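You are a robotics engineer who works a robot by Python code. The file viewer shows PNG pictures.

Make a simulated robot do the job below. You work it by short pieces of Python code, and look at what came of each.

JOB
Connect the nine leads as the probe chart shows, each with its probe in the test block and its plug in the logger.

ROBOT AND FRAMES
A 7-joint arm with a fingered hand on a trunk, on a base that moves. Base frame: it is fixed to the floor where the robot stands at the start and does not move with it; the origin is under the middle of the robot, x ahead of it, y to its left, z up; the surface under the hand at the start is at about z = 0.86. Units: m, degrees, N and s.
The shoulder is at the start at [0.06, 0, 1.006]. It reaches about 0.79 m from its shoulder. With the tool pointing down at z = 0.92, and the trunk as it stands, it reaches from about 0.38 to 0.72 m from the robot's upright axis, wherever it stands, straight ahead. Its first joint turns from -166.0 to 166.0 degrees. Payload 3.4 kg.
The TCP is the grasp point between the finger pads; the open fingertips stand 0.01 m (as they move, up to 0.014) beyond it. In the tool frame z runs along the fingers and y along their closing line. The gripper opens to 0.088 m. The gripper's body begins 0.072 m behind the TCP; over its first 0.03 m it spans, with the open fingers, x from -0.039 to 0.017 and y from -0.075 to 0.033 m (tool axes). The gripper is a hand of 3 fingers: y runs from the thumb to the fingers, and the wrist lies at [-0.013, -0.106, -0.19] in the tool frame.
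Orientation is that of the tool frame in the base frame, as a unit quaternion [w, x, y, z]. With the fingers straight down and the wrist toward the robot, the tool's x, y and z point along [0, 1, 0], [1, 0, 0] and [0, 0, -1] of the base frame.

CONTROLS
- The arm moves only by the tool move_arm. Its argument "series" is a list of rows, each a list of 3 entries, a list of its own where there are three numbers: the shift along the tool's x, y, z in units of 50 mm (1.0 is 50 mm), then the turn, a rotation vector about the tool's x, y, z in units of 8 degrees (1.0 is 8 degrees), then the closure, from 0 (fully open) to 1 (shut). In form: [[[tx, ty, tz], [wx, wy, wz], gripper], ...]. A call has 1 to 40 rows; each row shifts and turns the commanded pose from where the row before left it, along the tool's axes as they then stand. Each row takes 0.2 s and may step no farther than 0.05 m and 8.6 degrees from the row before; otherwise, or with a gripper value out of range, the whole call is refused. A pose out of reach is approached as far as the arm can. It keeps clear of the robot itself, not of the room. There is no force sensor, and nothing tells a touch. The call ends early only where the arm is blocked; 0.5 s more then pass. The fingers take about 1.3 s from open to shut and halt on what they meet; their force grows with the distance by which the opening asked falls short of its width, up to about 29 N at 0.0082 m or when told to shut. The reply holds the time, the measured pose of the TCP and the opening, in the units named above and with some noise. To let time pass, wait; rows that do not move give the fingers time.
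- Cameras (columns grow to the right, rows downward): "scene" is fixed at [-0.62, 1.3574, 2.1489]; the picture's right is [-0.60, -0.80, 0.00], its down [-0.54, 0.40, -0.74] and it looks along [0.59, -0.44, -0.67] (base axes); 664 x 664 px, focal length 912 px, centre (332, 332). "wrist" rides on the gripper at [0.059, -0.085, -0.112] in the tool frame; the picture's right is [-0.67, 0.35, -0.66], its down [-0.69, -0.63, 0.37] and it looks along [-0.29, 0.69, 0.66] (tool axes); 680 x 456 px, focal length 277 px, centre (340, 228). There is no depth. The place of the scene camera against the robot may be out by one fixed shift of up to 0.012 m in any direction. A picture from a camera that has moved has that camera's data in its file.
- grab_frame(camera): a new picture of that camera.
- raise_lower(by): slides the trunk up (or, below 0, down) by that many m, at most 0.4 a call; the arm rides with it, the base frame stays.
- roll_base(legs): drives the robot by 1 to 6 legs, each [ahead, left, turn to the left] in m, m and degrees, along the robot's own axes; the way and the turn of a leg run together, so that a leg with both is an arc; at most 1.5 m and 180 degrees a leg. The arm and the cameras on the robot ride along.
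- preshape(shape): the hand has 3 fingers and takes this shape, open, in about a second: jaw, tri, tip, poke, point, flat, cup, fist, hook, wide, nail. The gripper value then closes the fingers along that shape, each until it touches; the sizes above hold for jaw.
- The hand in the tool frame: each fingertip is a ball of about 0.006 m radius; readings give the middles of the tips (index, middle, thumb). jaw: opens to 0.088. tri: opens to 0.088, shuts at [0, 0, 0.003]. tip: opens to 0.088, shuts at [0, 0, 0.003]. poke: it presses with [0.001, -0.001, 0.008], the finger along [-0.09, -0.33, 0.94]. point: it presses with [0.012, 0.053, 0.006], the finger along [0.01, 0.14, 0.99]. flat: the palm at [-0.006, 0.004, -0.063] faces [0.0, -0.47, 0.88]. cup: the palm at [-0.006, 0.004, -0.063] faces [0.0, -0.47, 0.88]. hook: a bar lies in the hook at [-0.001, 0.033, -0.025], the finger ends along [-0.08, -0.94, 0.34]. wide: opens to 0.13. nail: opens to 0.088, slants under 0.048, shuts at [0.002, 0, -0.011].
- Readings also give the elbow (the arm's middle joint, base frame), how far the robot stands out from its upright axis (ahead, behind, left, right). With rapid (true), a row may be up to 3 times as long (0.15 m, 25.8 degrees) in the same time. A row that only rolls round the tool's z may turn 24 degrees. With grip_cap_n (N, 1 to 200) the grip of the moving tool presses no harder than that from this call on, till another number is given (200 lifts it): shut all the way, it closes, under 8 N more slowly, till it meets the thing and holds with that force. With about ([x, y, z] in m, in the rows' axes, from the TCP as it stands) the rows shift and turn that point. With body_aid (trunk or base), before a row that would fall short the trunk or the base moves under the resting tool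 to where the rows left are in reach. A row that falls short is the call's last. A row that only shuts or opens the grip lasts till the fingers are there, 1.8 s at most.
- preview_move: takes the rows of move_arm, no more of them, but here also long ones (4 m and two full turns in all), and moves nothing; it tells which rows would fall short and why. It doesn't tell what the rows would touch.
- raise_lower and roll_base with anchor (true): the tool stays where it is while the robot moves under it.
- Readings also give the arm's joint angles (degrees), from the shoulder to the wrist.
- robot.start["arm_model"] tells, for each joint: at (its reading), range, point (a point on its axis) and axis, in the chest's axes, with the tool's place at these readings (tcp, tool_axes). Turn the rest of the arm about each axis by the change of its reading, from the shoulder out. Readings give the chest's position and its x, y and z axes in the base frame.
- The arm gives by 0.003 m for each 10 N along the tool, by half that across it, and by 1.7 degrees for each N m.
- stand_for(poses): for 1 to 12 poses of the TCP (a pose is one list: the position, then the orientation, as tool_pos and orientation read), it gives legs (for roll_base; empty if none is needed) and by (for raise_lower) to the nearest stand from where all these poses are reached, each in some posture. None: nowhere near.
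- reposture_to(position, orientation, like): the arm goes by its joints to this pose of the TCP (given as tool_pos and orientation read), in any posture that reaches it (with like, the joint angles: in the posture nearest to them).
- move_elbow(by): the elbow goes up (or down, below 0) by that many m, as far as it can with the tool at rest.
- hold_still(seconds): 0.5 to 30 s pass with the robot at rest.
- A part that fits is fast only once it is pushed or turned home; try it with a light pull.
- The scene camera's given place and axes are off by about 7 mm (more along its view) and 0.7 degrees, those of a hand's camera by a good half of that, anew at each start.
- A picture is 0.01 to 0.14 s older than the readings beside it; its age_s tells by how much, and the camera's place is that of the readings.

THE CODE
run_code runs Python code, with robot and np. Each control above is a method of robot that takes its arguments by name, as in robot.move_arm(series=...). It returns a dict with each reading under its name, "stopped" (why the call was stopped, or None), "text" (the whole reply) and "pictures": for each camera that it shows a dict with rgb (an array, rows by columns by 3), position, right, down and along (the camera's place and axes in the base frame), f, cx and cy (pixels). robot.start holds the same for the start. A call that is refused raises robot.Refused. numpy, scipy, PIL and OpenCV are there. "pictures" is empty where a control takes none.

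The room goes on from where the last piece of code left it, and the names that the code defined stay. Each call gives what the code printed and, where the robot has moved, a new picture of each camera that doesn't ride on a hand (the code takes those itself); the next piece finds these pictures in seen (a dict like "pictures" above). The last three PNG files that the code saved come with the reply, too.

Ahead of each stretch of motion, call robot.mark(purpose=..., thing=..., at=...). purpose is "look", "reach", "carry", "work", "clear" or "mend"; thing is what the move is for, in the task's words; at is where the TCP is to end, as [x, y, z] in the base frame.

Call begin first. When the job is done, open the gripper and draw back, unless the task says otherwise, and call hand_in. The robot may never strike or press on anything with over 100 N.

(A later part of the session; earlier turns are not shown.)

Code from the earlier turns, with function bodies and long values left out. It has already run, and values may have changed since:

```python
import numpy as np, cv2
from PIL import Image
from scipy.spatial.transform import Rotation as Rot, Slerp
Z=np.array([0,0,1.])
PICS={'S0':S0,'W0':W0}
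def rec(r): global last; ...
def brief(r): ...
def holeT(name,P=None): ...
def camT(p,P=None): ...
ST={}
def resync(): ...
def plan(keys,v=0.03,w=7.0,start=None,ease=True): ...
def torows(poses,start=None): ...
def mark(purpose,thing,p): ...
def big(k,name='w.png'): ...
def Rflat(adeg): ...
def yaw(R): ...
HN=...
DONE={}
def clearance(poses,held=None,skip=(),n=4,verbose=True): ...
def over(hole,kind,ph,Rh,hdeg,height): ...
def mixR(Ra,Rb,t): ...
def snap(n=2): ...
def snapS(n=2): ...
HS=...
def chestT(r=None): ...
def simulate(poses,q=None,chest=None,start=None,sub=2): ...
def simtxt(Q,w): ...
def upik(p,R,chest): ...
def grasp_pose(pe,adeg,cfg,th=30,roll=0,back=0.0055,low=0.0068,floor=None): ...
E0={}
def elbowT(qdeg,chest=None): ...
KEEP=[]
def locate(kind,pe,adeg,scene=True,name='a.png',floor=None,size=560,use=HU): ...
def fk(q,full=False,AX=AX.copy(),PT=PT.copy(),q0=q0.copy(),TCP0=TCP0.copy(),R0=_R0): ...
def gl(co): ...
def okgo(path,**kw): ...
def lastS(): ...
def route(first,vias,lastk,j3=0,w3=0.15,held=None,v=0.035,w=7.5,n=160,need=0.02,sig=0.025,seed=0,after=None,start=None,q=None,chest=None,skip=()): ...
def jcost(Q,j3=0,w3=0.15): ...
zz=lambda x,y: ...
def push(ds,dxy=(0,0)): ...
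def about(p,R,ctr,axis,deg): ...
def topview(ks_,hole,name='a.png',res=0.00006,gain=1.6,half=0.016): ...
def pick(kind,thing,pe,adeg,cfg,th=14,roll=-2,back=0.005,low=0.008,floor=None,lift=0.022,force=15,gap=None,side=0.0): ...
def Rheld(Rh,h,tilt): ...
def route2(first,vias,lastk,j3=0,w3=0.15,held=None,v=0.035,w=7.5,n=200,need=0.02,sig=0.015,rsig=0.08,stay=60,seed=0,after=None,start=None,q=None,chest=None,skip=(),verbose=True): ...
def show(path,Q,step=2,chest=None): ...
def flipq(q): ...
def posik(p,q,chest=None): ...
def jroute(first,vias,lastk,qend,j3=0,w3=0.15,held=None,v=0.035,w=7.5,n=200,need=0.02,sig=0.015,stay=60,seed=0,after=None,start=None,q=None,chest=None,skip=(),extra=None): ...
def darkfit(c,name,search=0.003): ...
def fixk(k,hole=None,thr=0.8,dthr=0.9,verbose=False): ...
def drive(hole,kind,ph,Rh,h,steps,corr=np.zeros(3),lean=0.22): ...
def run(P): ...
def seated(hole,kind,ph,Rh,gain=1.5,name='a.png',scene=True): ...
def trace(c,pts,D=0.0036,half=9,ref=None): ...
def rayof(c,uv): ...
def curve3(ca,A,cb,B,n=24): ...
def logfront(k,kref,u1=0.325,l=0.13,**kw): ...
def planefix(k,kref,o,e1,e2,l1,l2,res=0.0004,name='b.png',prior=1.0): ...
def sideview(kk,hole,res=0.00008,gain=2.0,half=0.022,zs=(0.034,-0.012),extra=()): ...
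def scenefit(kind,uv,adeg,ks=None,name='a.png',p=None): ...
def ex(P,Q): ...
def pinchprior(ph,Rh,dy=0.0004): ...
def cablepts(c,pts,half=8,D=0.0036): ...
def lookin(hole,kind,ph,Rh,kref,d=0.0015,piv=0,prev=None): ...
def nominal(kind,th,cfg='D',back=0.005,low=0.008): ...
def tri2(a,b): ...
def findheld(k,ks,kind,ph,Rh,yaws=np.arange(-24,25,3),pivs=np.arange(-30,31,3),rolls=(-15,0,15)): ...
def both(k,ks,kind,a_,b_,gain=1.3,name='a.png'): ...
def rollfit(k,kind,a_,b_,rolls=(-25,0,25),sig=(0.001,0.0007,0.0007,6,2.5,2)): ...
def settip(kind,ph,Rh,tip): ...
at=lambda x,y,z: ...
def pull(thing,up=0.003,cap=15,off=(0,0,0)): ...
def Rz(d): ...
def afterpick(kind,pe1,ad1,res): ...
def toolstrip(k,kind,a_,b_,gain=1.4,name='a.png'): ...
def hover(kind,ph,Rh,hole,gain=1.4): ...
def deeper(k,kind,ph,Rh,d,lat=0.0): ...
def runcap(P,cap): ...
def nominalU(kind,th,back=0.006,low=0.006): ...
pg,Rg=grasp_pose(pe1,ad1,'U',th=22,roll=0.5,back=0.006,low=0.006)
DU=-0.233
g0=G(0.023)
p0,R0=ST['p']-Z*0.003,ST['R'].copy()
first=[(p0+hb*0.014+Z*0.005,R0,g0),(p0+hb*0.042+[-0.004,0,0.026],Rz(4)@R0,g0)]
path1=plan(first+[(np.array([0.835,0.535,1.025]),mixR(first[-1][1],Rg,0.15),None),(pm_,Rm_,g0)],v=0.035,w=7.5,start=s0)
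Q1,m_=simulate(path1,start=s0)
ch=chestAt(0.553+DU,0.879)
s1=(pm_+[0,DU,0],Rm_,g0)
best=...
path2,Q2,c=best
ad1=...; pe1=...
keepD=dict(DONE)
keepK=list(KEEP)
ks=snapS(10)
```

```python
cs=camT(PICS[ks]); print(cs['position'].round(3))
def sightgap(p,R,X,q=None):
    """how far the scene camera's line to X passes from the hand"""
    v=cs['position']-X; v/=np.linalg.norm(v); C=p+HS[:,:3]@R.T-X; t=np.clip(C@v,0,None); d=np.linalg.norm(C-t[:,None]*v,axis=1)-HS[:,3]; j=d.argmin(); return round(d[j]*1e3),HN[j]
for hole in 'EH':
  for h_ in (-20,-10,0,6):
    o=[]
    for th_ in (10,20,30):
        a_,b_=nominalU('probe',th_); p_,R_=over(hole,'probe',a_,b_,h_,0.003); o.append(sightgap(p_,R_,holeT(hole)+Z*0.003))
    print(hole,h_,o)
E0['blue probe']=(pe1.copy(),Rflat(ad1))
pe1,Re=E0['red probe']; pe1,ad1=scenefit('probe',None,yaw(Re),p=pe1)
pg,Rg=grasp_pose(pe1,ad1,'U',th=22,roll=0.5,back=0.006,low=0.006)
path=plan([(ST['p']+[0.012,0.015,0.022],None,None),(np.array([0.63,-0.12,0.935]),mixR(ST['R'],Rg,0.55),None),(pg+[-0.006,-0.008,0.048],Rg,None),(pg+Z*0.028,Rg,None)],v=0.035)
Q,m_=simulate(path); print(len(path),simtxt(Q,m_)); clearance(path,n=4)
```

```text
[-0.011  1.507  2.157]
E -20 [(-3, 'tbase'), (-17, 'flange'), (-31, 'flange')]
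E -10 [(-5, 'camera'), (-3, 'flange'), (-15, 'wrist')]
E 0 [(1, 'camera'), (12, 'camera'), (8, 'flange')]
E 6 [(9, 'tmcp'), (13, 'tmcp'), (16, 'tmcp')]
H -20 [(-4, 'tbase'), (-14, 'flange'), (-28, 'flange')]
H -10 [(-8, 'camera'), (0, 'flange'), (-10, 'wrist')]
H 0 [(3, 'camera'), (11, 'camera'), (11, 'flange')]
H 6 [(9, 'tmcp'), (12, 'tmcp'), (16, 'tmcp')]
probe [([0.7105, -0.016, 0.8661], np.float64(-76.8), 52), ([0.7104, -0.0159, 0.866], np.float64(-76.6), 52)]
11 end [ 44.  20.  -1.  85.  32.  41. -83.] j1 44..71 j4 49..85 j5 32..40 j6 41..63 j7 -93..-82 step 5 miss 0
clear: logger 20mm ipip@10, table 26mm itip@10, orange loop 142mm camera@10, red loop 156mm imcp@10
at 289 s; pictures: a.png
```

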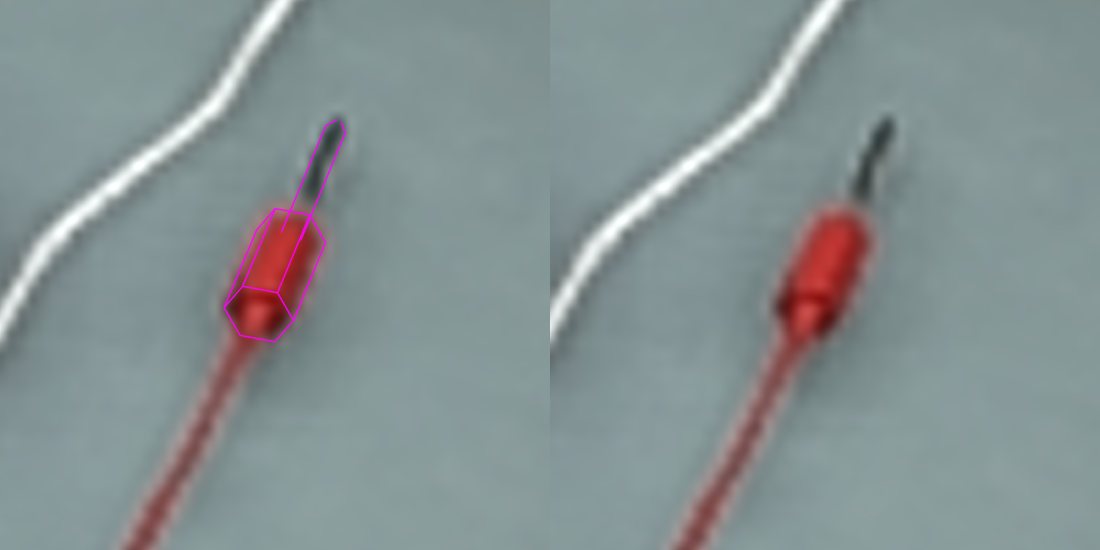

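```python
clearance([(pg,Rg,1)],n=3)
mark('reach','red probe',pg+Z*0.028)
if okgo(path,fuse=0.6): k,pe1,ad1=locate('probe',pe1,ad1); big(k)
```

```text
clear: table -2mm itip@0, logger 20mm ipip@0, orange loop 142mm camera@0
rows 11 err mm [ 3.  -0.   0.5] deg [-0.27 -0.06 -0.09] t 292.1 stopped None tcpT [ 0.7131 -0.016   0.8849] gap 0.0239 q [43.8, 20.9, -0.5, 83.7, 31.8, 41.4, -82.3] baseT [0.222 0.319] 0.3 chest z 0.8797
W118 rings 0 pic-cmd [ 1.9  1.  -0.4] end [ 0.7114 -0.0137  0.8661] -77.4 moved [0.9 2.3] -0.6 score 73
at 292 s; pictures: scene, a.png, w.png
```

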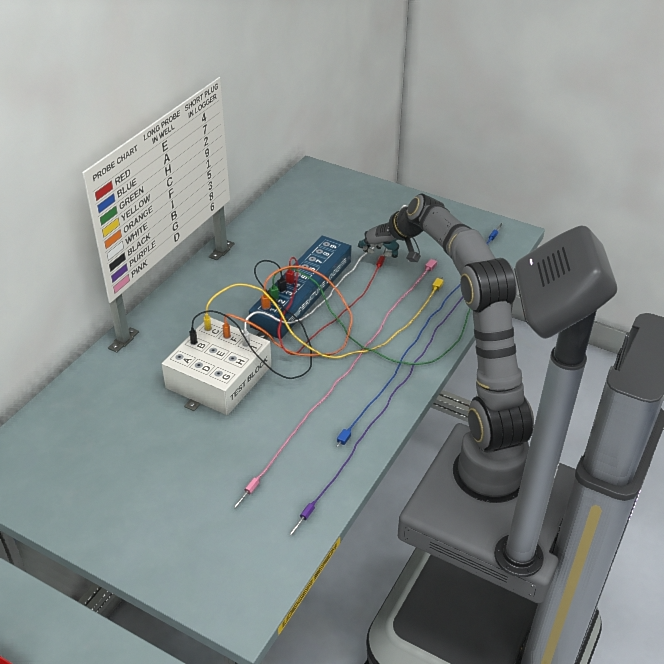

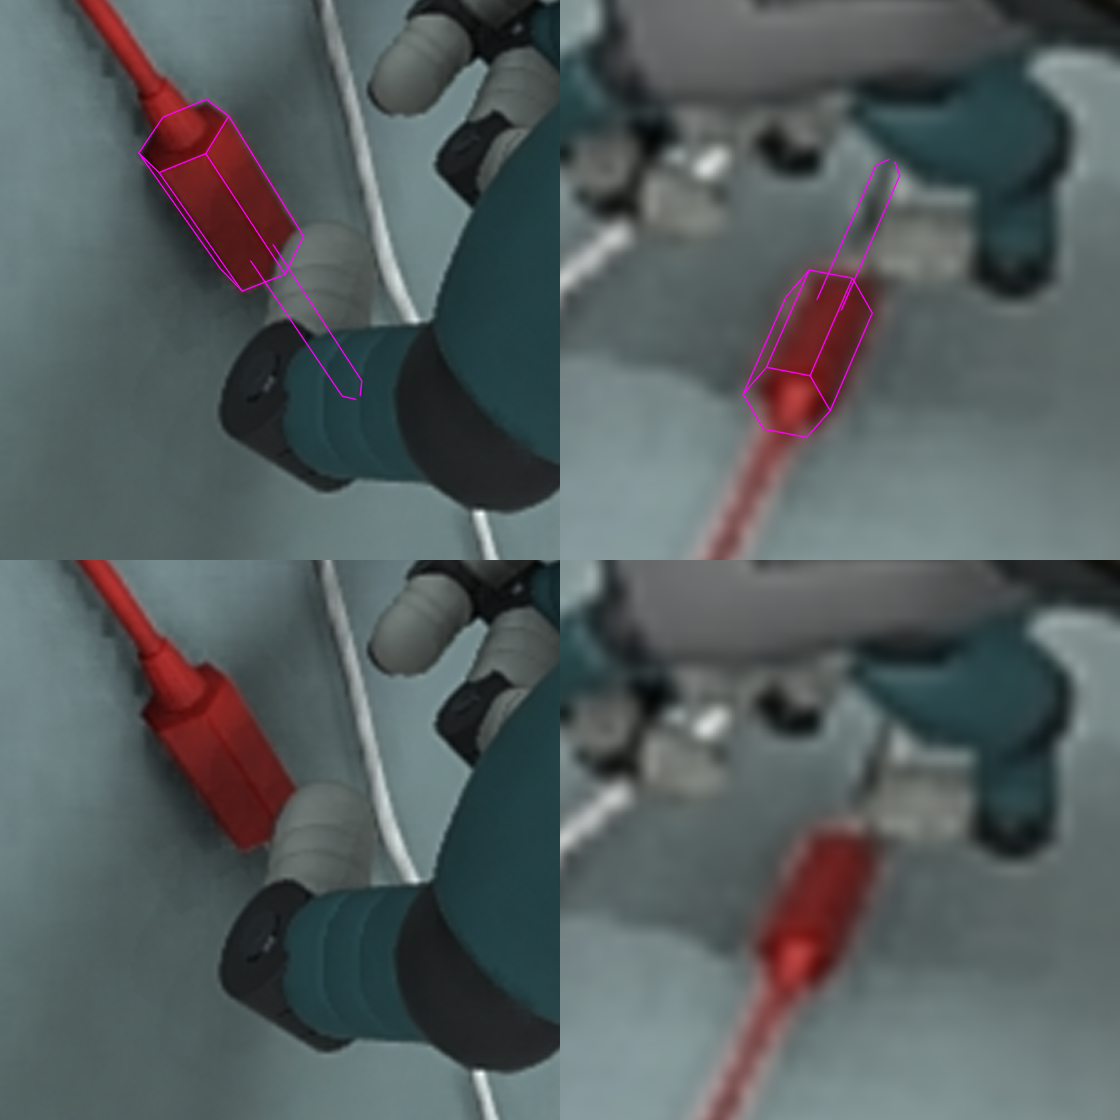

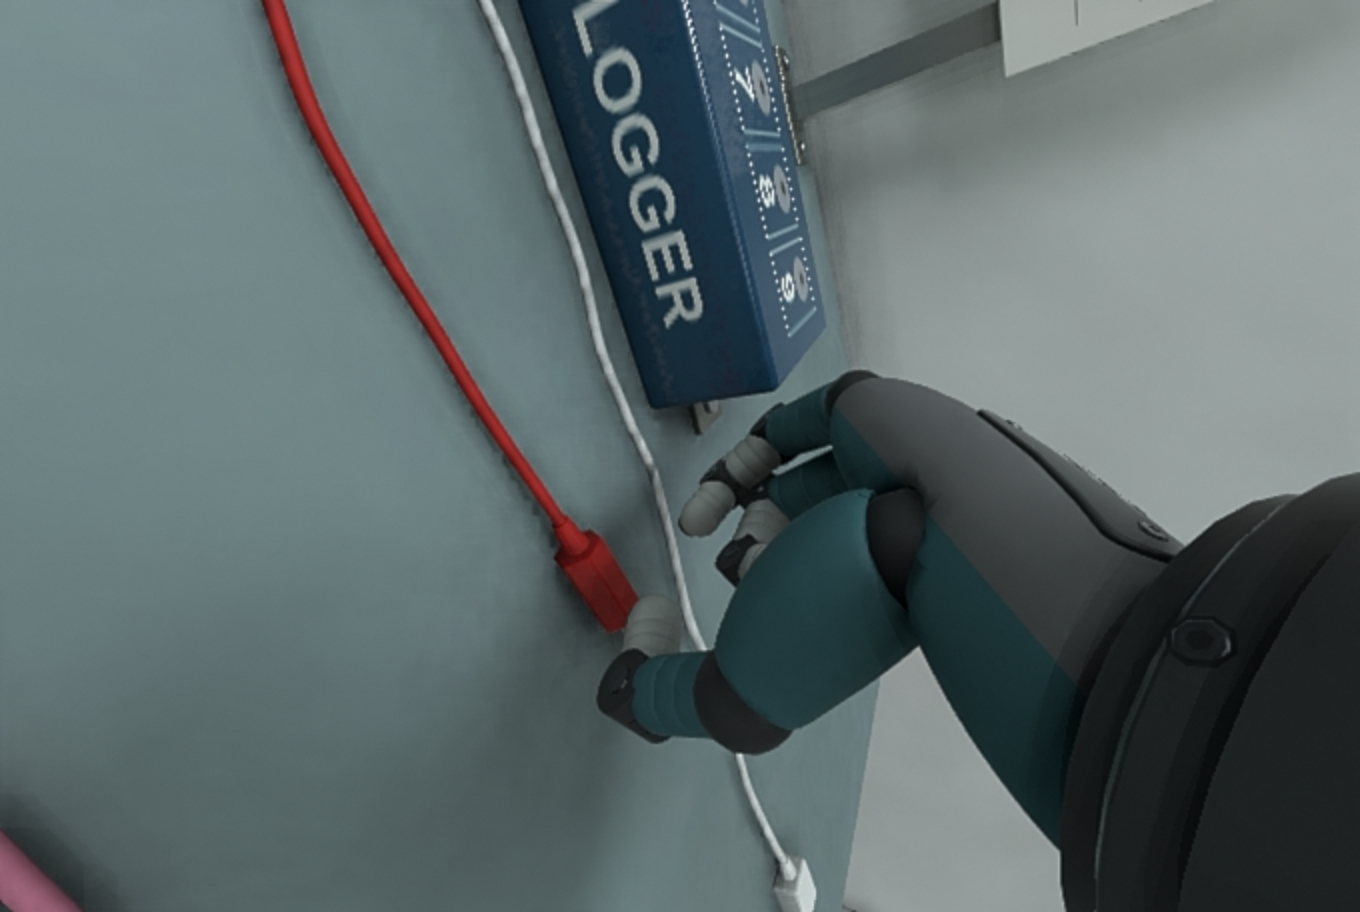

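```python
res=pick('probe','red probe',pe1,ad1,'U',th=20,roll=0.5,back=0.0055,low=0.006,force=12.5,lift=0.025,gap=0.023,side=0.0008)
if res: k,ks,ph,Rh=afterpick('probe',pe1,ad1,res); big(k)
```

```text
rows 5 err mm [-1.3 -1.2  1.2] deg [ 0.13  0.21 -0.  ] t 294.7 stopped None tcpT [ 0.7108 -0.0147  0.857 ] gap 0.0121 q [45.0, 22.7, 0.3, 85.8, 34.2, 40.0, -84.1] baseT [0.222 0.319] 0.3 chest z 0.8797
shut: [[0.0032, 0.0096, -0.0108], [-0.0071, -0.0027, -0.0451], [0.0024, -0.0142, -0.0118]]
rows 5 err mm [-1.  -2.6  0.1] deg [0.11 0.11 0.04] t 296.2 stopped None tcpT [ 0.7099 -0.0161  0.8809] gap 0.01 q [44.3, 21.9, -0.6, 82.5, 32.2, 43.6, -81.1] baseT [0.222 0.319] 0.3 chest z 0.8797
lifted: [[0.0032, 0.0095, -0.0106], [-0.0063, -0.002, -0.0487], [0.0034, -0.0126, -0.012]]
[-4.3 -1.3 -9.6] [-0.94   0.     0.342]
[60, 77, 50, 54]
  in hand [-4.5 -1.1 -6.4] [-0.938 -0.017  0.347] tip [-57.5  -2.   13.2] score 95 
  in hand [-4.4 -1.  -6.5] [-0.937  0.     0.35 ] tip [-57.3  -1.   13.2] score 94
at 296 s; pictures: scene, a.png, w.png
```

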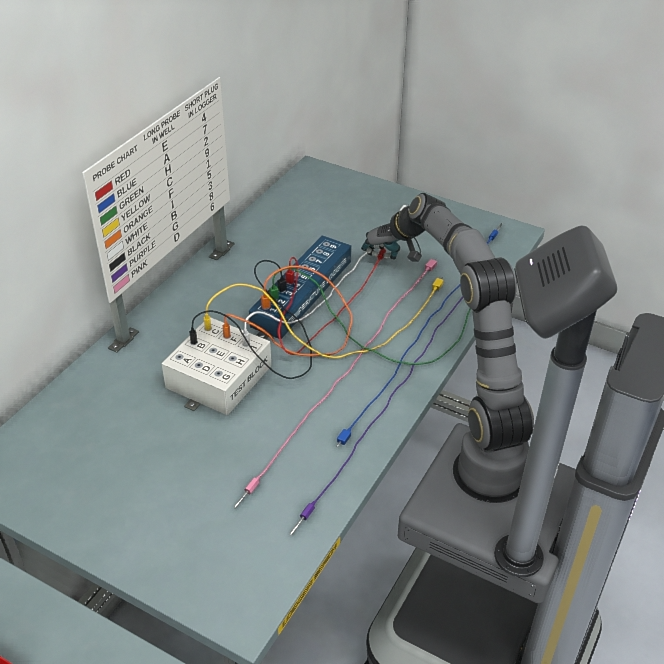

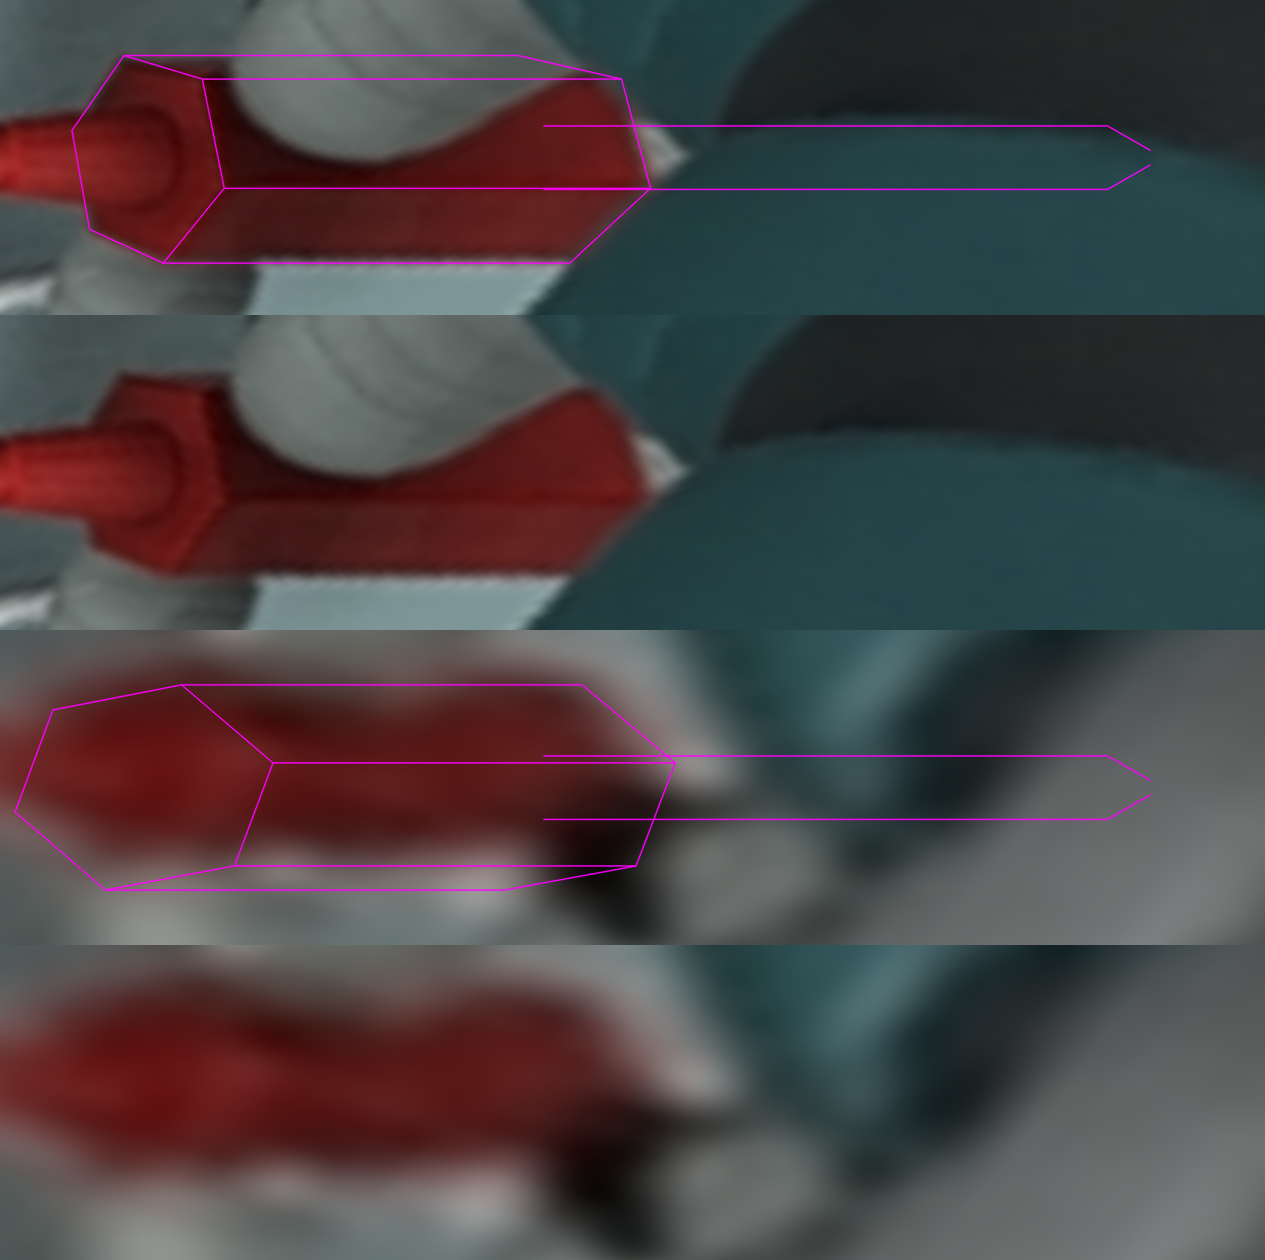

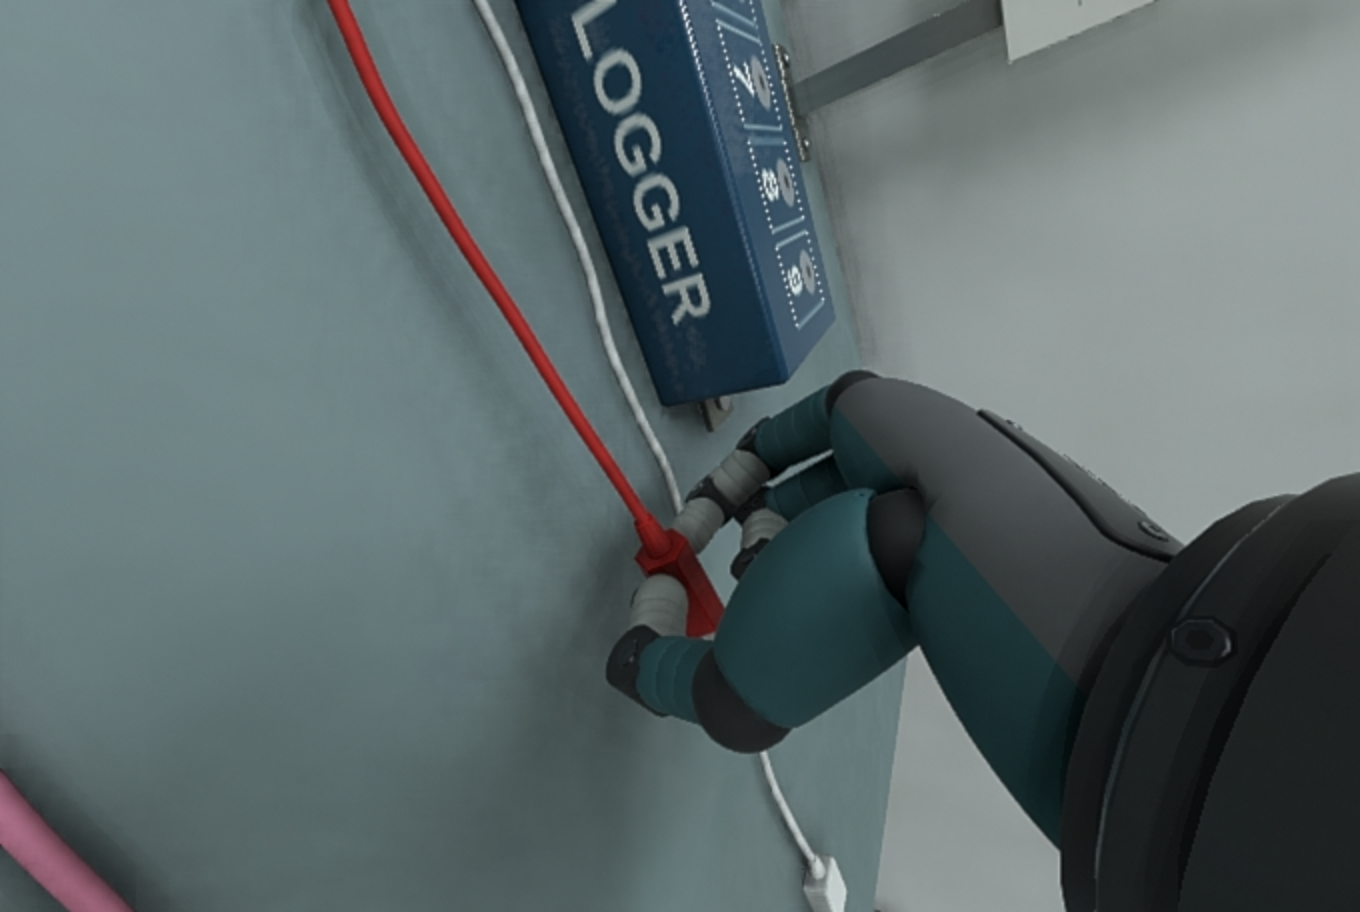

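```python
ph=ph+[0.0005,-0.0005,-0.0008]
HELD=('probe',ph,Rh); h=1
pH,RH=over('E','probe',ph,Rh,h,0.028); aft=[over('E','probe',ph,Rh,h,d_)+(1.0,) for d_ in (0.0,-0.042)]
q0_=upik(pH,RH,chestT())[0]; print(q0_.round(0)); qe=flipq(q0_) if q0_[6]>0 else flipq(q0_+[0,0,0,0,0,0,360]); print(qe.round(0))
vias=[(np.array([0.69,0.03,0.965]),0.12),(np.array([0.655,0.15,1.05]),0.36),(np.array([0.66,0.31,1.095]),0.62),(np.array([0.73,0.45,1.095]),0.85)]
res_=[]
for seed in (0,1):
    res_.append(jroute([(ST['p']+[-0.002,0.004,0.015],ST['R'],None)],vias,[(pH+[-0.015,0,0.03],RH,None),(pH,RH,None)],qe,held=HELD,n=140,seed=seed,after=aft,stay=150,skip=('black arc',)))
path,Q,c=min(res_,key=lambda t:t[2]); show(path,Q[:len(path)]); clearance(path,HELD,n=6); print(Q[-1].round())
print([(-R@Rh[:,0]).round(2).tolist() for p,R,g in path[::3]])
```

```text
[-35.  25.   0.  77. -78.  71. 175.]
[-35.  25.   0.  77. 102. -71.  -5.]
route 25 rows cost 33.0 short 0.0 nudges [[0.0, 1.0, 0.0], [0.0, 0.0, 0.0], [-1.0, 0.0, 0.0], [0.0, 0.0, 0.0]]
end [-20.  30.  20.  85.  90. -75.   7.] j1 -20..43 j4 77..139 j5 31..97 j6 -78..44 j7 -79..7 step 12 miss 0 elbow [0.43 0.38 1.09]
route 25 rows cost 33.4 short 0.0 nudges [[0.0, 0.0, 0.0], [0.0, 0.0, 0.0], [0.0, 0.0, 0.0], [0.0, 0.0, 0.0]]
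end [-15.  31.  27.  85.  87. -77.   7.] j1 -15..43 j4 77..137 j5 31..97 j6 -79..44 j7 -79..7 step 11 miss 0 elbow [0.43 0.38 1.09]
[ 0.71  -0.01   0.895] h -76 dip 70 [ 43.  20.  -1.  83.  31.  44. -79.] [0.37 0.23 1.11]
[0.696 0.017 0.947] h -61 dip 68 [ 43.   7.  -1.  94.  35.  37. -74.] [0.33 0.27 1.13]
[0.681 0.053 0.988] h -45 dip 62 [ 42.  -8.   0. 108.  45.  26. -71.] [0.28 0.32 1.14]
[0.664 0.098 1.022] h -36 dip 53 [ 37. -22.   0. 122.  58.  14. -72.] [0.23 0.36 1.13]
[0.655 0.153 1.051] h -27 dip 44 [ 24. -34.  -1. 131.  69.  -1. -72.] [0.18 0.36 1.12]
[0.656 0.21  1.074] h -14 dip 37 [  7. -40.  -5. 136.  68. -13. -58.] [0.14 0.33 1.1 ]
[0.657 0.265 1.09 ] h -2 dip 30 [ -3. -42.  -3. 138.  65. -22. -42.] [0.13 0.31 1.1 ]
[0.662 0.329 1.095] h 7 dip 24 [ -9. -40.   5. 138.  73. -33. -29.] [0.14 0.3  1.1 ]
[0.679 0.382 1.095] h 15 dip 21 [-12. -32.  11. 131.  84. -38. -21.] [0.17 0.3  1.12]
[0.709 0.43  1.095] h 20 dip 17 [-15. -21.  15. 121.  92. -43. -13.] [0.22 0.31 1.13]
[0.758 0.463 1.087] h 12 dip 17 [-16.  -2.  21. 101.  97. -61.  -9.] [0.3  0.34 1.14]
[0.813 0.477 1.054] h 2 dip 20 [-20.  20.  22.  79.  96. -78.  -9.] [0.39 0.37 1.11]
[0.837 0.478 1.015] h 1 dip 20 [-20.  27.  21.  77.  94. -76.  -5.] [0.41 0.38 1.1 ]
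clear: black arc -4mm body@24, yellow arc 19mm mprox@24, logger 20mm ipip@0, table 26mm body@0, block 28mm pin@24, orange arc 30mm mmcp@24
[-20.  30.  20.  85.  90. -75.   7.]
[[-0.2, 0.98, 0.01], [0.01, 1.0, 0.02], [0.17, 0.98, 0.1], [0.16, 0.93, 0.32], [-0.04, 0.81, 0.58], [-0.14, 0.55, 0.82], [-0.13, 0.2, 0.97], [-0.03, 0.03, 1.0], [0.0, 0.0, 1.0]]
at 296 s; pictures: none, as the robot has not moved
```

```python
print(robot.preview_move(series=torows(path))['text'][:60])
i=int(np.argmin([np.linalg.norm(p-[0.709,0.43,1.095]) for p,R,g in path])); rest=path[i+1:]
pa=path[:i]+[(0.35*path[i-1][0]+0.65*path[i][0],mixR(path[i-1][1],path[i][1],0.65),1.0),path[i]]
mark('carry','red probe',pH)
okgo(pa,fuse=0.3); print(last['fingertips'])
k=snap(3); ks=snapS(6); big(k); Image.fromarray(PICS[ks]['rgb']).crop((150,200,480,480)).resize((1320,1120),Image.BICUBIC).save('s.png')
```

```text
every row is in reach
fingertips at the last pose, as now be
rows 20 err mm [-1.1 -0.7  1.2] deg [-0.07 -0.09  0.24] t 302.4 stopped None tcpT [0.7083 0.429  1.0963] gap 0.0088 q [71.3, -71.5, 49.7, 120.7, 74.1, 28.4, 45.9] baseT [0.222 0.319] 0.3 chest z 0.8771
[[0.0032, 0.0095, -0.0106], [-0.0078, -0.0009, -0.0485], [0.0034, -0.0126, -0.012]]
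at 302 s; pictures: scene, w.png, s.png
```

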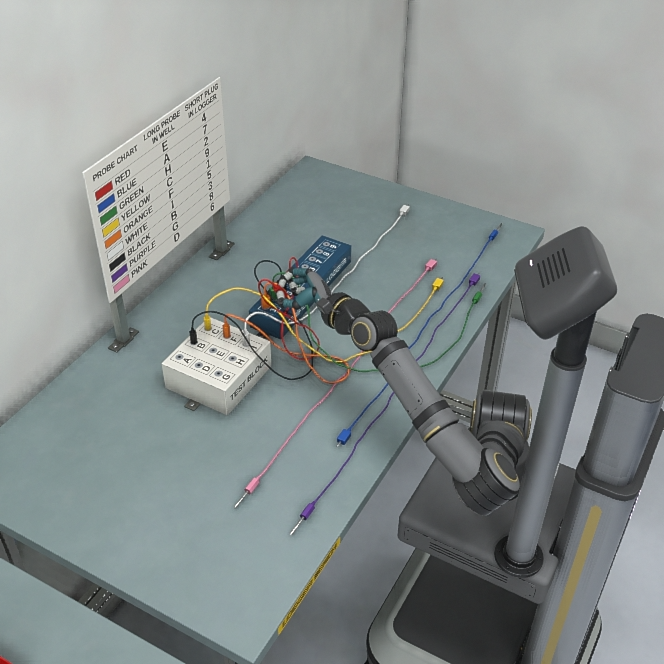

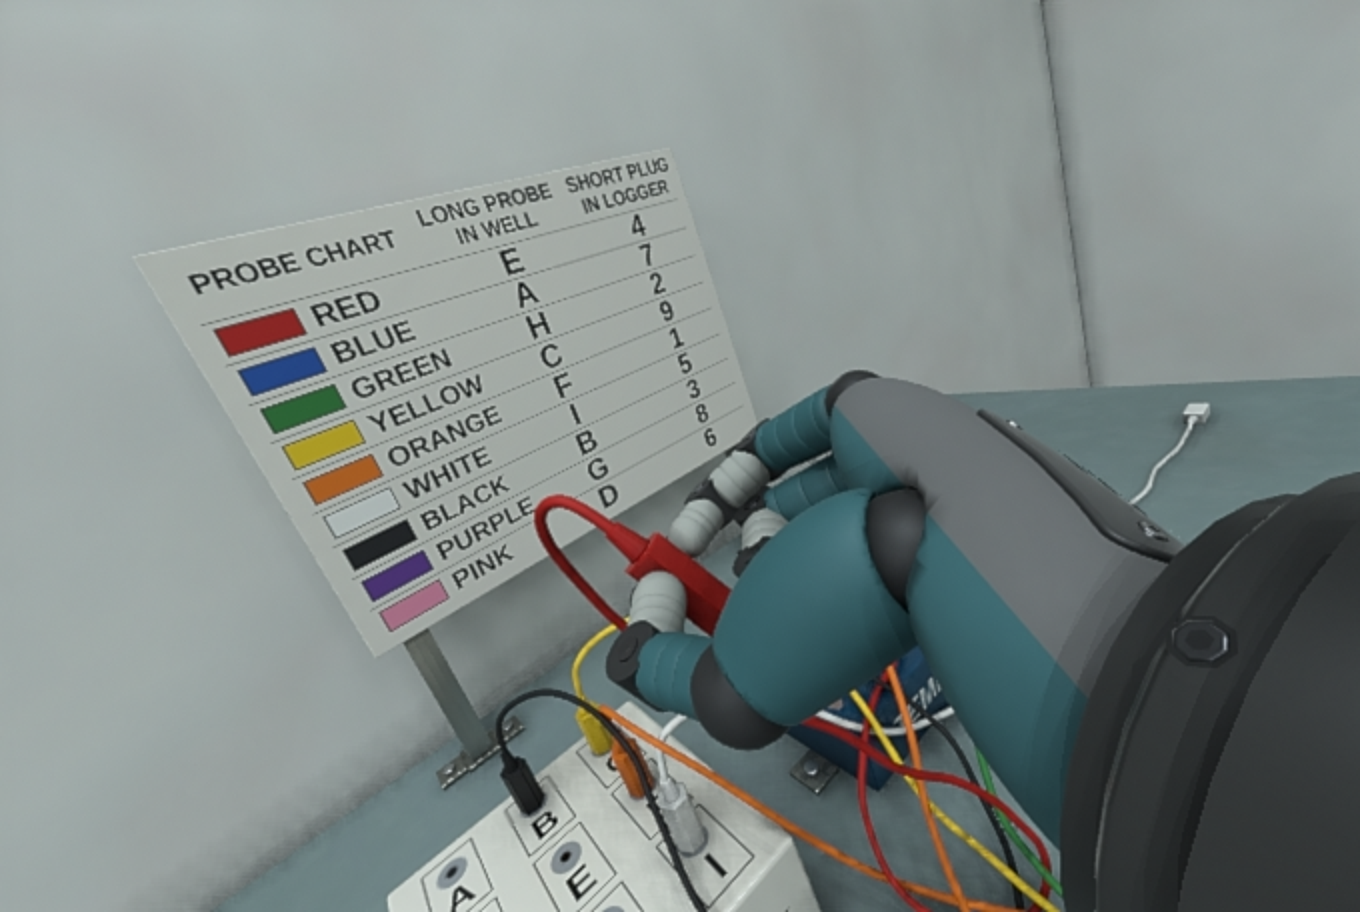

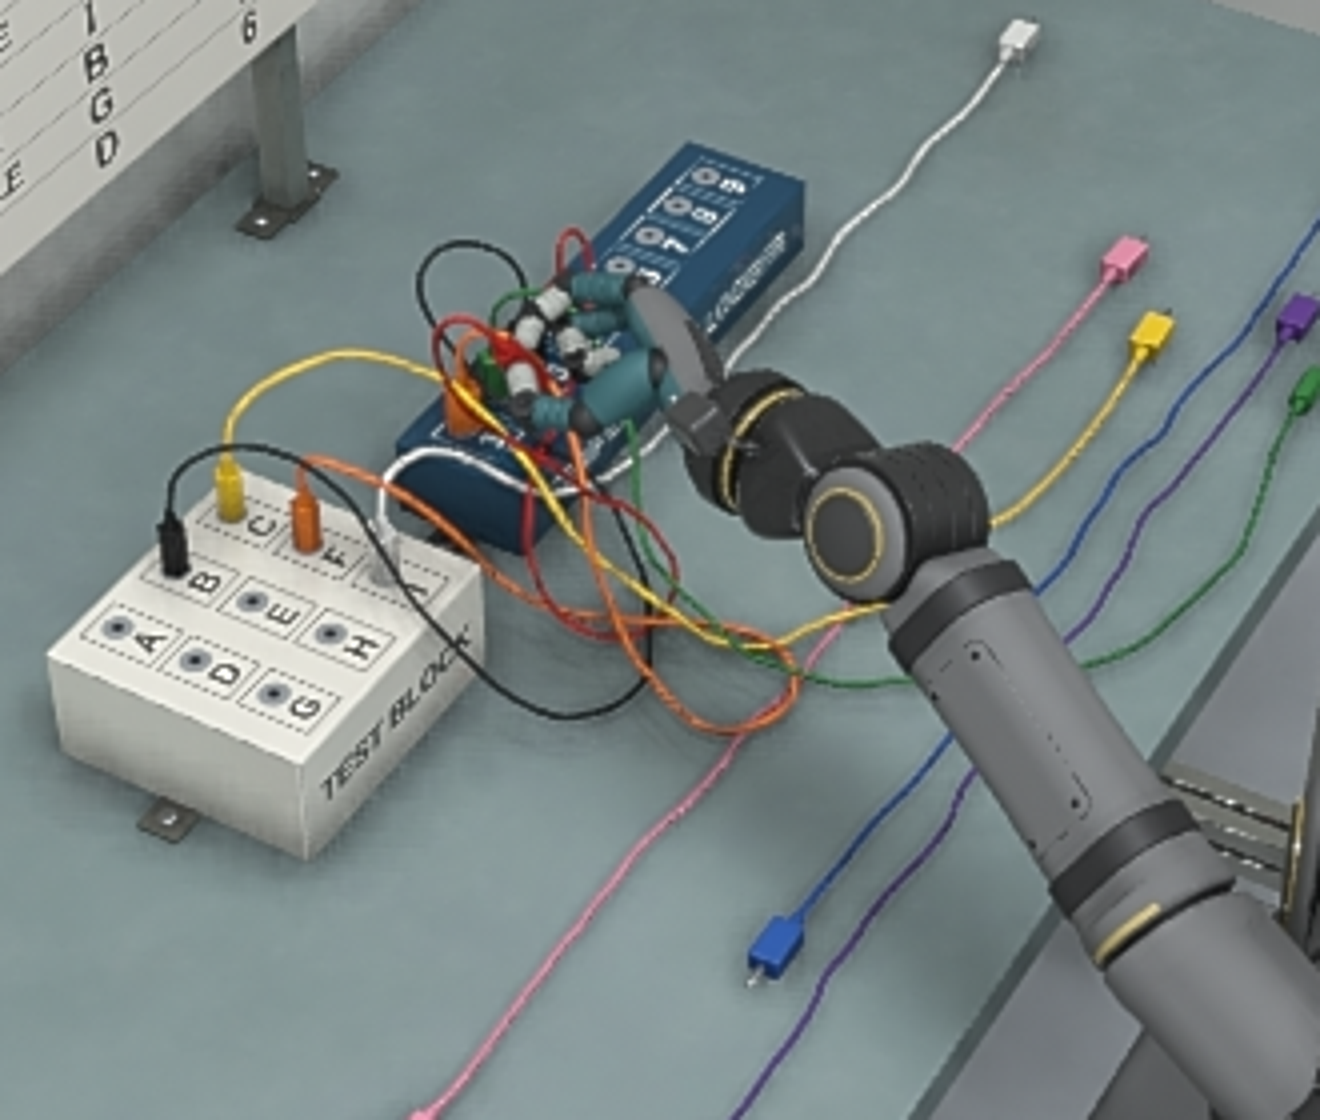

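```python
k=snap(4); ks=snapS(6); print(k,ks)
big(k,'b.png'); Image.fromarray(PICS[ks]['rgb']).crop((100,150,500,550)).resize((1400,1400),Image.BICUBIC).save('s.png')
print(ph,Rh); print(pH,RH); print(len(rest))
Q,miss=simulate(rest); print(simtxt(Q,miss)); show(rest,Q,1)
print(elbowT(last['joint angles']))
```

```text
W121 S94
[-0.0040492  -0.00155629 -0.00718683] [[-0.93780846 -0.01805335 -0.34668337]
 [-0.01704941  0.99983697 -0.00594583]
 [ 0.34673419  0.0003347  -0.93796337]]
[0.83689967 0.47764012 1.01548465] [[ 0.34630687  0.02375117  0.93782058]
 [ 0.02422463 -0.99957251  0.01636972]
 [ 0.93780846  0.01704941 -0.34673419]]
6
end [108. -89.  56.  77.  57.  59. 111.] j1 80..108 j4 77..112 j5 55..68 j6 37..61 j7 66..111 step 16 miss 0
[0.733 0.452 1.095] h 18 dip 16 [ 80. -77.  52. 112.  68.  37.  66.] [0.27 0.57 0.96]
[0.758 0.463 1.087] h 12 dip 17 [ 89. -81.  52. 101.  63.  45.  82.] [0.3  0.57 0.94]
[0.785 0.471 1.074] h 7 dip 19 [ 97. -84.  53.  90.  58.  54.  96.] [0.34 0.57 0.93]
[0.813 0.477 1.054] h 2 dip 20 [105. -85.  53.  79.  55.  61. 107.] [0.38 0.56 0.92]
[0.833 0.478 1.027] h 1 dip 20 [108. -87.  56.  77.  56.  60. 110.] [0.39 0.56 0.91]
[0.837 0.478 1.015] h 1 dip 20 [108. -89.  56.  77.  57.  59. 111.] [0.39 0.56 0.9 ]
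[0.22972774 0.55427271 0.98098144]
at 302 s; pictures: b.png, s.png
```

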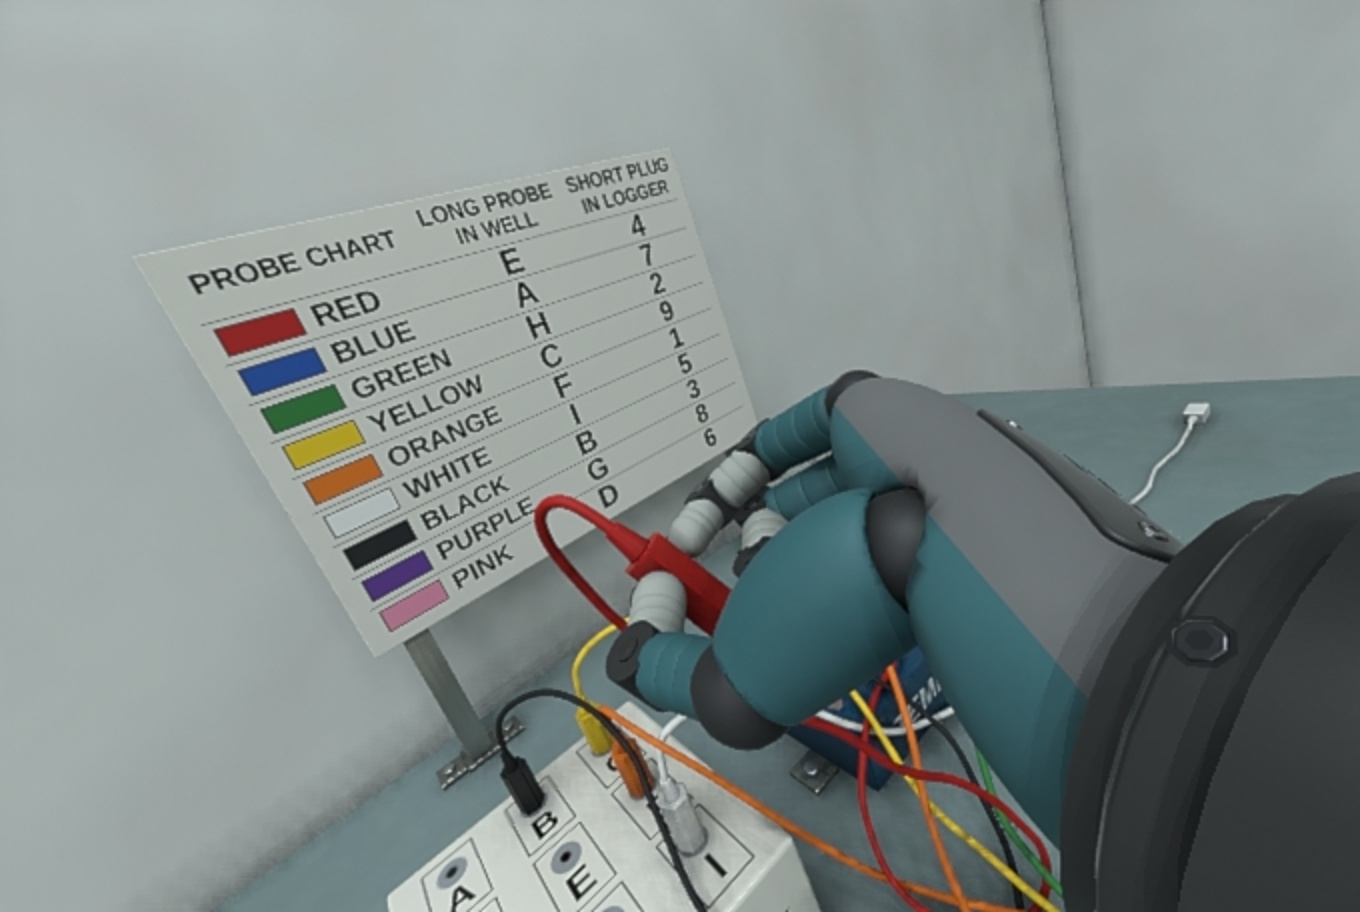

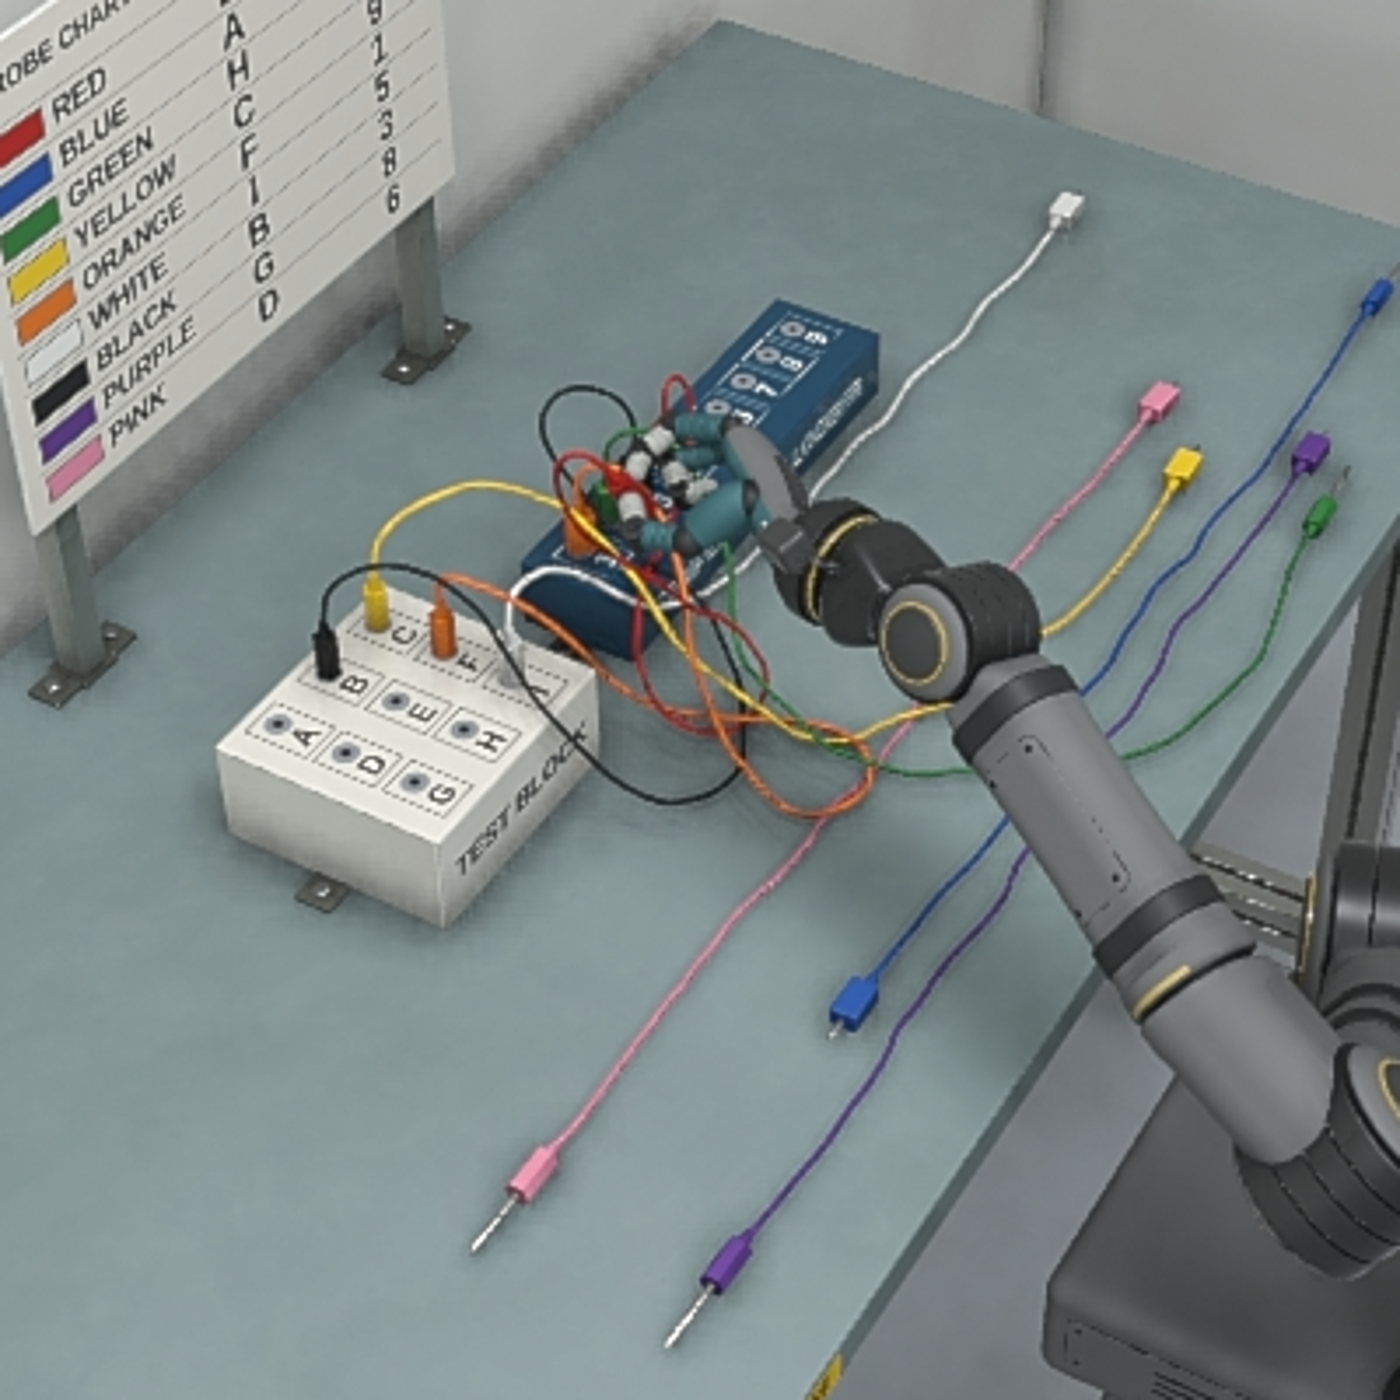

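```python
def selfmotion(qd,p,R,chest=None,step=3.0,n=60,sgn=1):
    cp_,cR_=chest or chestT(); pp=cR_.T@(p-cp_); RR=cR_.T@R; q=np.radians(qd); out=[]; prev=None
    for i in range(n):
        for it in range(6):
            pc,Rc,ax,pt=fk(q,True); e=np.r_[pp-pc,0.25*Rot.from_matrix(RR@Rc.T).as_rotvec()]
            J=np.vstack([np.cross(ax,pc-pt).T,0.25*ax.T]); q=q+J.T@np.linalg.solve(J@J.T+1e-7*np.eye(6),e)
        out.append(np.degrees(q)); nv=np.linalg.svd(J)[2][-1]
        if prev is None:
            dz=(fk(q+1e-3*nv,True)[3][3]-fk(q,True)[3][3])[2]; nv=nv*np.sign(dz)*sgn
        elif nv@prev<0: nv=-nv
        prev=nv; q=q+np.radians(step)*nv
    return np.array(out)
SM=selfmotion(last['joint angles'],ST['p'],ST['R'],step=10,n=40)
for q_ in SM: print(q_.round(0),elbowT(q_).round(3))
```

```text
[ 71. -72.  50. 121.  74.  29.  47.] [0.23  0.556 0.978]
[ 68. -68.  51. 121.  67.  25.  50.] [0.219 0.545 0.994]
[ 65. -65.  51. 121.  60.  21.  55.] [0.21  0.535 1.007]
[ 62. -62.  52. 121.  53.  19.  60.] [0.204 0.526 1.018]
[ 60. -60.  52. 121.  46.  17.  65.] [0.199 0.518 1.027]
[ 58. -58.  52. 121.  39.  15.  71.] [0.196 0.51  1.035]
[ 57. -56.  52. 121.  31.  14.  77.] [0.193 0.504 1.041]
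[ 55. -54.  52. 121.  24.  13.  84.] [0.191 0.498 1.046]
[ 54. -53.  52. 121.  16.  13.  90.] [0.189 0.492 1.051]
[ 53. -52.  52. 121.   9.  12.  97.] [0.188 0.487 1.056]
[ 51. -50.  52. 121.   2.  12. 103.] [0.187 0.481 1.06 ]
[ 50. -49.  51. 121.  -6.  12. 110.] [0.186 0.476 1.064]
[ 49. -48.  51. 121. -13.  13. 116.] [0.185 0.47  1.068]
[ 47. -47.  51. 121. -21.  13. 122.] [0.184 0.464 1.072]
[ 46. -45.  51. 121. -28.  14. 129.] [0.183 0.458 1.077]
[ 44. -44.  50. 121. -35.  15. 135.] [0.183 0.451 1.081]
[ 42. -42.  49. 121. -43.  16. 141.] [0.182 0.442 1.086]
[ 39. -40.  49. 121. -50.  17. 147.] [0.183 0.432 1.092]
[ 35. -37.  47. 121. -57.  20. 152.] [0.184 0.42  1.099]
[ 31. -35.  45. 121. -63.  22. 156.] [0.185 0.406 1.105]
[ 26. -32.  42. 121. -69.  26. 160.] [0.188 0.39  1.112]
[ 20. -29.  39. 121. -74.  29. 162.] [0.192 0.374 1.118]
[ 13. -27.  35. 121. -78.  32. 164.] [0.197 0.359 1.122]
[  6. -25.  30. 121. -81.  35. 165.] [0.202 0.344 1.126]
[ -1. -23.  24. 121. -84.  38. 166.] [0.208 0.331 1.129]
[ -9. -22.  19. 121. -86.  41. 166.] [0.213 0.319 1.131]
[-16. -22.  13. 121. -88.  43. 166.] [0.219 0.308 1.132]
[-24. -21.   7. 121. -90.  46. 166.] [0.225 0.298 1.133]
[-31. -21.   1. 121. -92.  48. 166.] [0.231 0.288 1.133]
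[-39. -21.  -5. 121. -93.  50. 166.] [0.237 0.278 1.133]
[-46. -21. -10. 121. -95.  53. 166.] [0.244 0.269 1.132]
[-54. -22. -16. 121. -97.  55. 165.] [0.252 0.259 1.131]
[-61. -23. -22. 121. -98.  58. 165.] [0.26  0.249 1.13 ]
[ -69.  -24.  -27.  121. -100.   61.  165.] [0.27  0.239 1.127]
[ -76.  -26.  -33.  121. -102.   64.  164.] [0.28  0.228 1.124]
[ -83.  -28.  -37.  121. -105.   67.  163.] [0.293 0.217 1.119]
[ -91.  -31.  -42.  121. -107.   71.  162.] [0.308 0.205 1.113]
[ -97.  -35.  -45.  121. -110.   75.  160.] [0.324 0.194 1.105]
[-104.  -39.  -48.  121. -113.   80.  158.] [0.343 0.183 1.094]
[-110.  -43.  -50.  121. -117.   84.  156.] [0.363 0.174 1.082]
at 302 s; pictures: none, as the robot has not moved
```

```python
SM2=selfmotion(Q[-1],pH,RH,step=10,n=26)
for q_ in SM2: print(q_.round(0),elbowT(q_).round(3))
k,ks,ph2,Rh2=hover('probe',ph,Rh,'E')
```

```text
[108. -89.  56.  77.  57.  59. 111.] [0.388 0.559 0.902]
[105. -85.  61.  77.  50.  56. 113.] [0.379 0.56  0.916]
[103. -81.  65.  77.  43.  53. 116.] [0.372 0.56  0.931]
[102. -78.  70.  77.  36.  51. 120.] [0.365 0.559 0.945]
[101. -74.  74.  77.  29.  49. 123.] [0.36  0.556 0.959]
[100. -70.  78.  77.  22.  48. 127.] [0.356 0.553 0.973]
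[ 99. -66.  81.  77.  15.  47. 131.] [0.352 0.548 0.986]
[ 98. -63.  85.  77.   7.  46. 136.] [0.35  0.542 0.999]
[ 98. -59.  89.  77.  -0.  46. 140.] [0.348 0.536 1.011]
[ 98. -56.  93.  77.  -7.  46. 144.] [0.347 0.528 1.023]
[ 99. -52.  97.  77. -15.  47. 148.] [0.347 0.52  1.034]
[100. -49. 102.  77. -22.  48. 152.] [0.348 0.511 1.045]
[101. -45. 107.  77. -29.  49. 156.] [0.35  0.501 1.054]
[102. -42. 112.  77. -35.  51. 159.] [0.353 0.491 1.064]
[105. -38. 118.  77. -41.  53. 162.] [0.356 0.48  1.072]
[108. -35. 124.  77. -47.  55. 165.] [0.36  0.469 1.079]
[111. -33. 130.  77. -52.  57. 167.] [0.365 0.459 1.084]
[115. -31. 137.  77. -57.  59. 169.] [0.369 0.449 1.089]
[120. -29. 144.  77. -61.  61. 170.] [0.374 0.439 1.092]
[125. -27. 151.  77. -65.  63. 172.] [0.379 0.43  1.095]
[130. -26. 159.  77. -69.  65. 172.] [0.384 0.422 1.097]
[135. -25. 166.  77. -72.  67. 173.] [0.389 0.414 1.098]
[141. -25. 174.  77. -75.  69. 174.] [0.394 0.406 1.099]
[146. -25. 181.  77. -78.  71. 174.] [0.399 0.399 1.099]
[152. -25. 189.  77. -81.  73. 175.] [0.405 0.392 1.099]
[157. -26. 197.  77. -84.  75. 175.] [0.41  0.384 1.098]
rings ['A', 'E']
  in hand [-4.7 -2.3 -9.8] [-0.994  0.105 -0.029] tip [-60.9   3.6 -11.4] 64
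  in hand [-4.5 -1.1 -9.7] [-0.996  0.076 -0.051] tip [-60.8   3.2 -12.6] 35
  in hand [ -3.9   0.  -10.6] [-0.997  0.047 -0.057] tip [-60.3   2.7 -13.8] 35
  in hand [-4.5 -0.8 -6.2] [-0.893 -0.021  0.45 ] tip [-54.9  -2.   19.2] 23
W122 S95 pic-cmd [-0.2 -0.7  1.4] axis [-0.16  -0.449 -0.879] theta -1.6 tip - hole [-139.8  -77.7  115.4]
at 302 s; pictures: w.png, a.png, s.png
```

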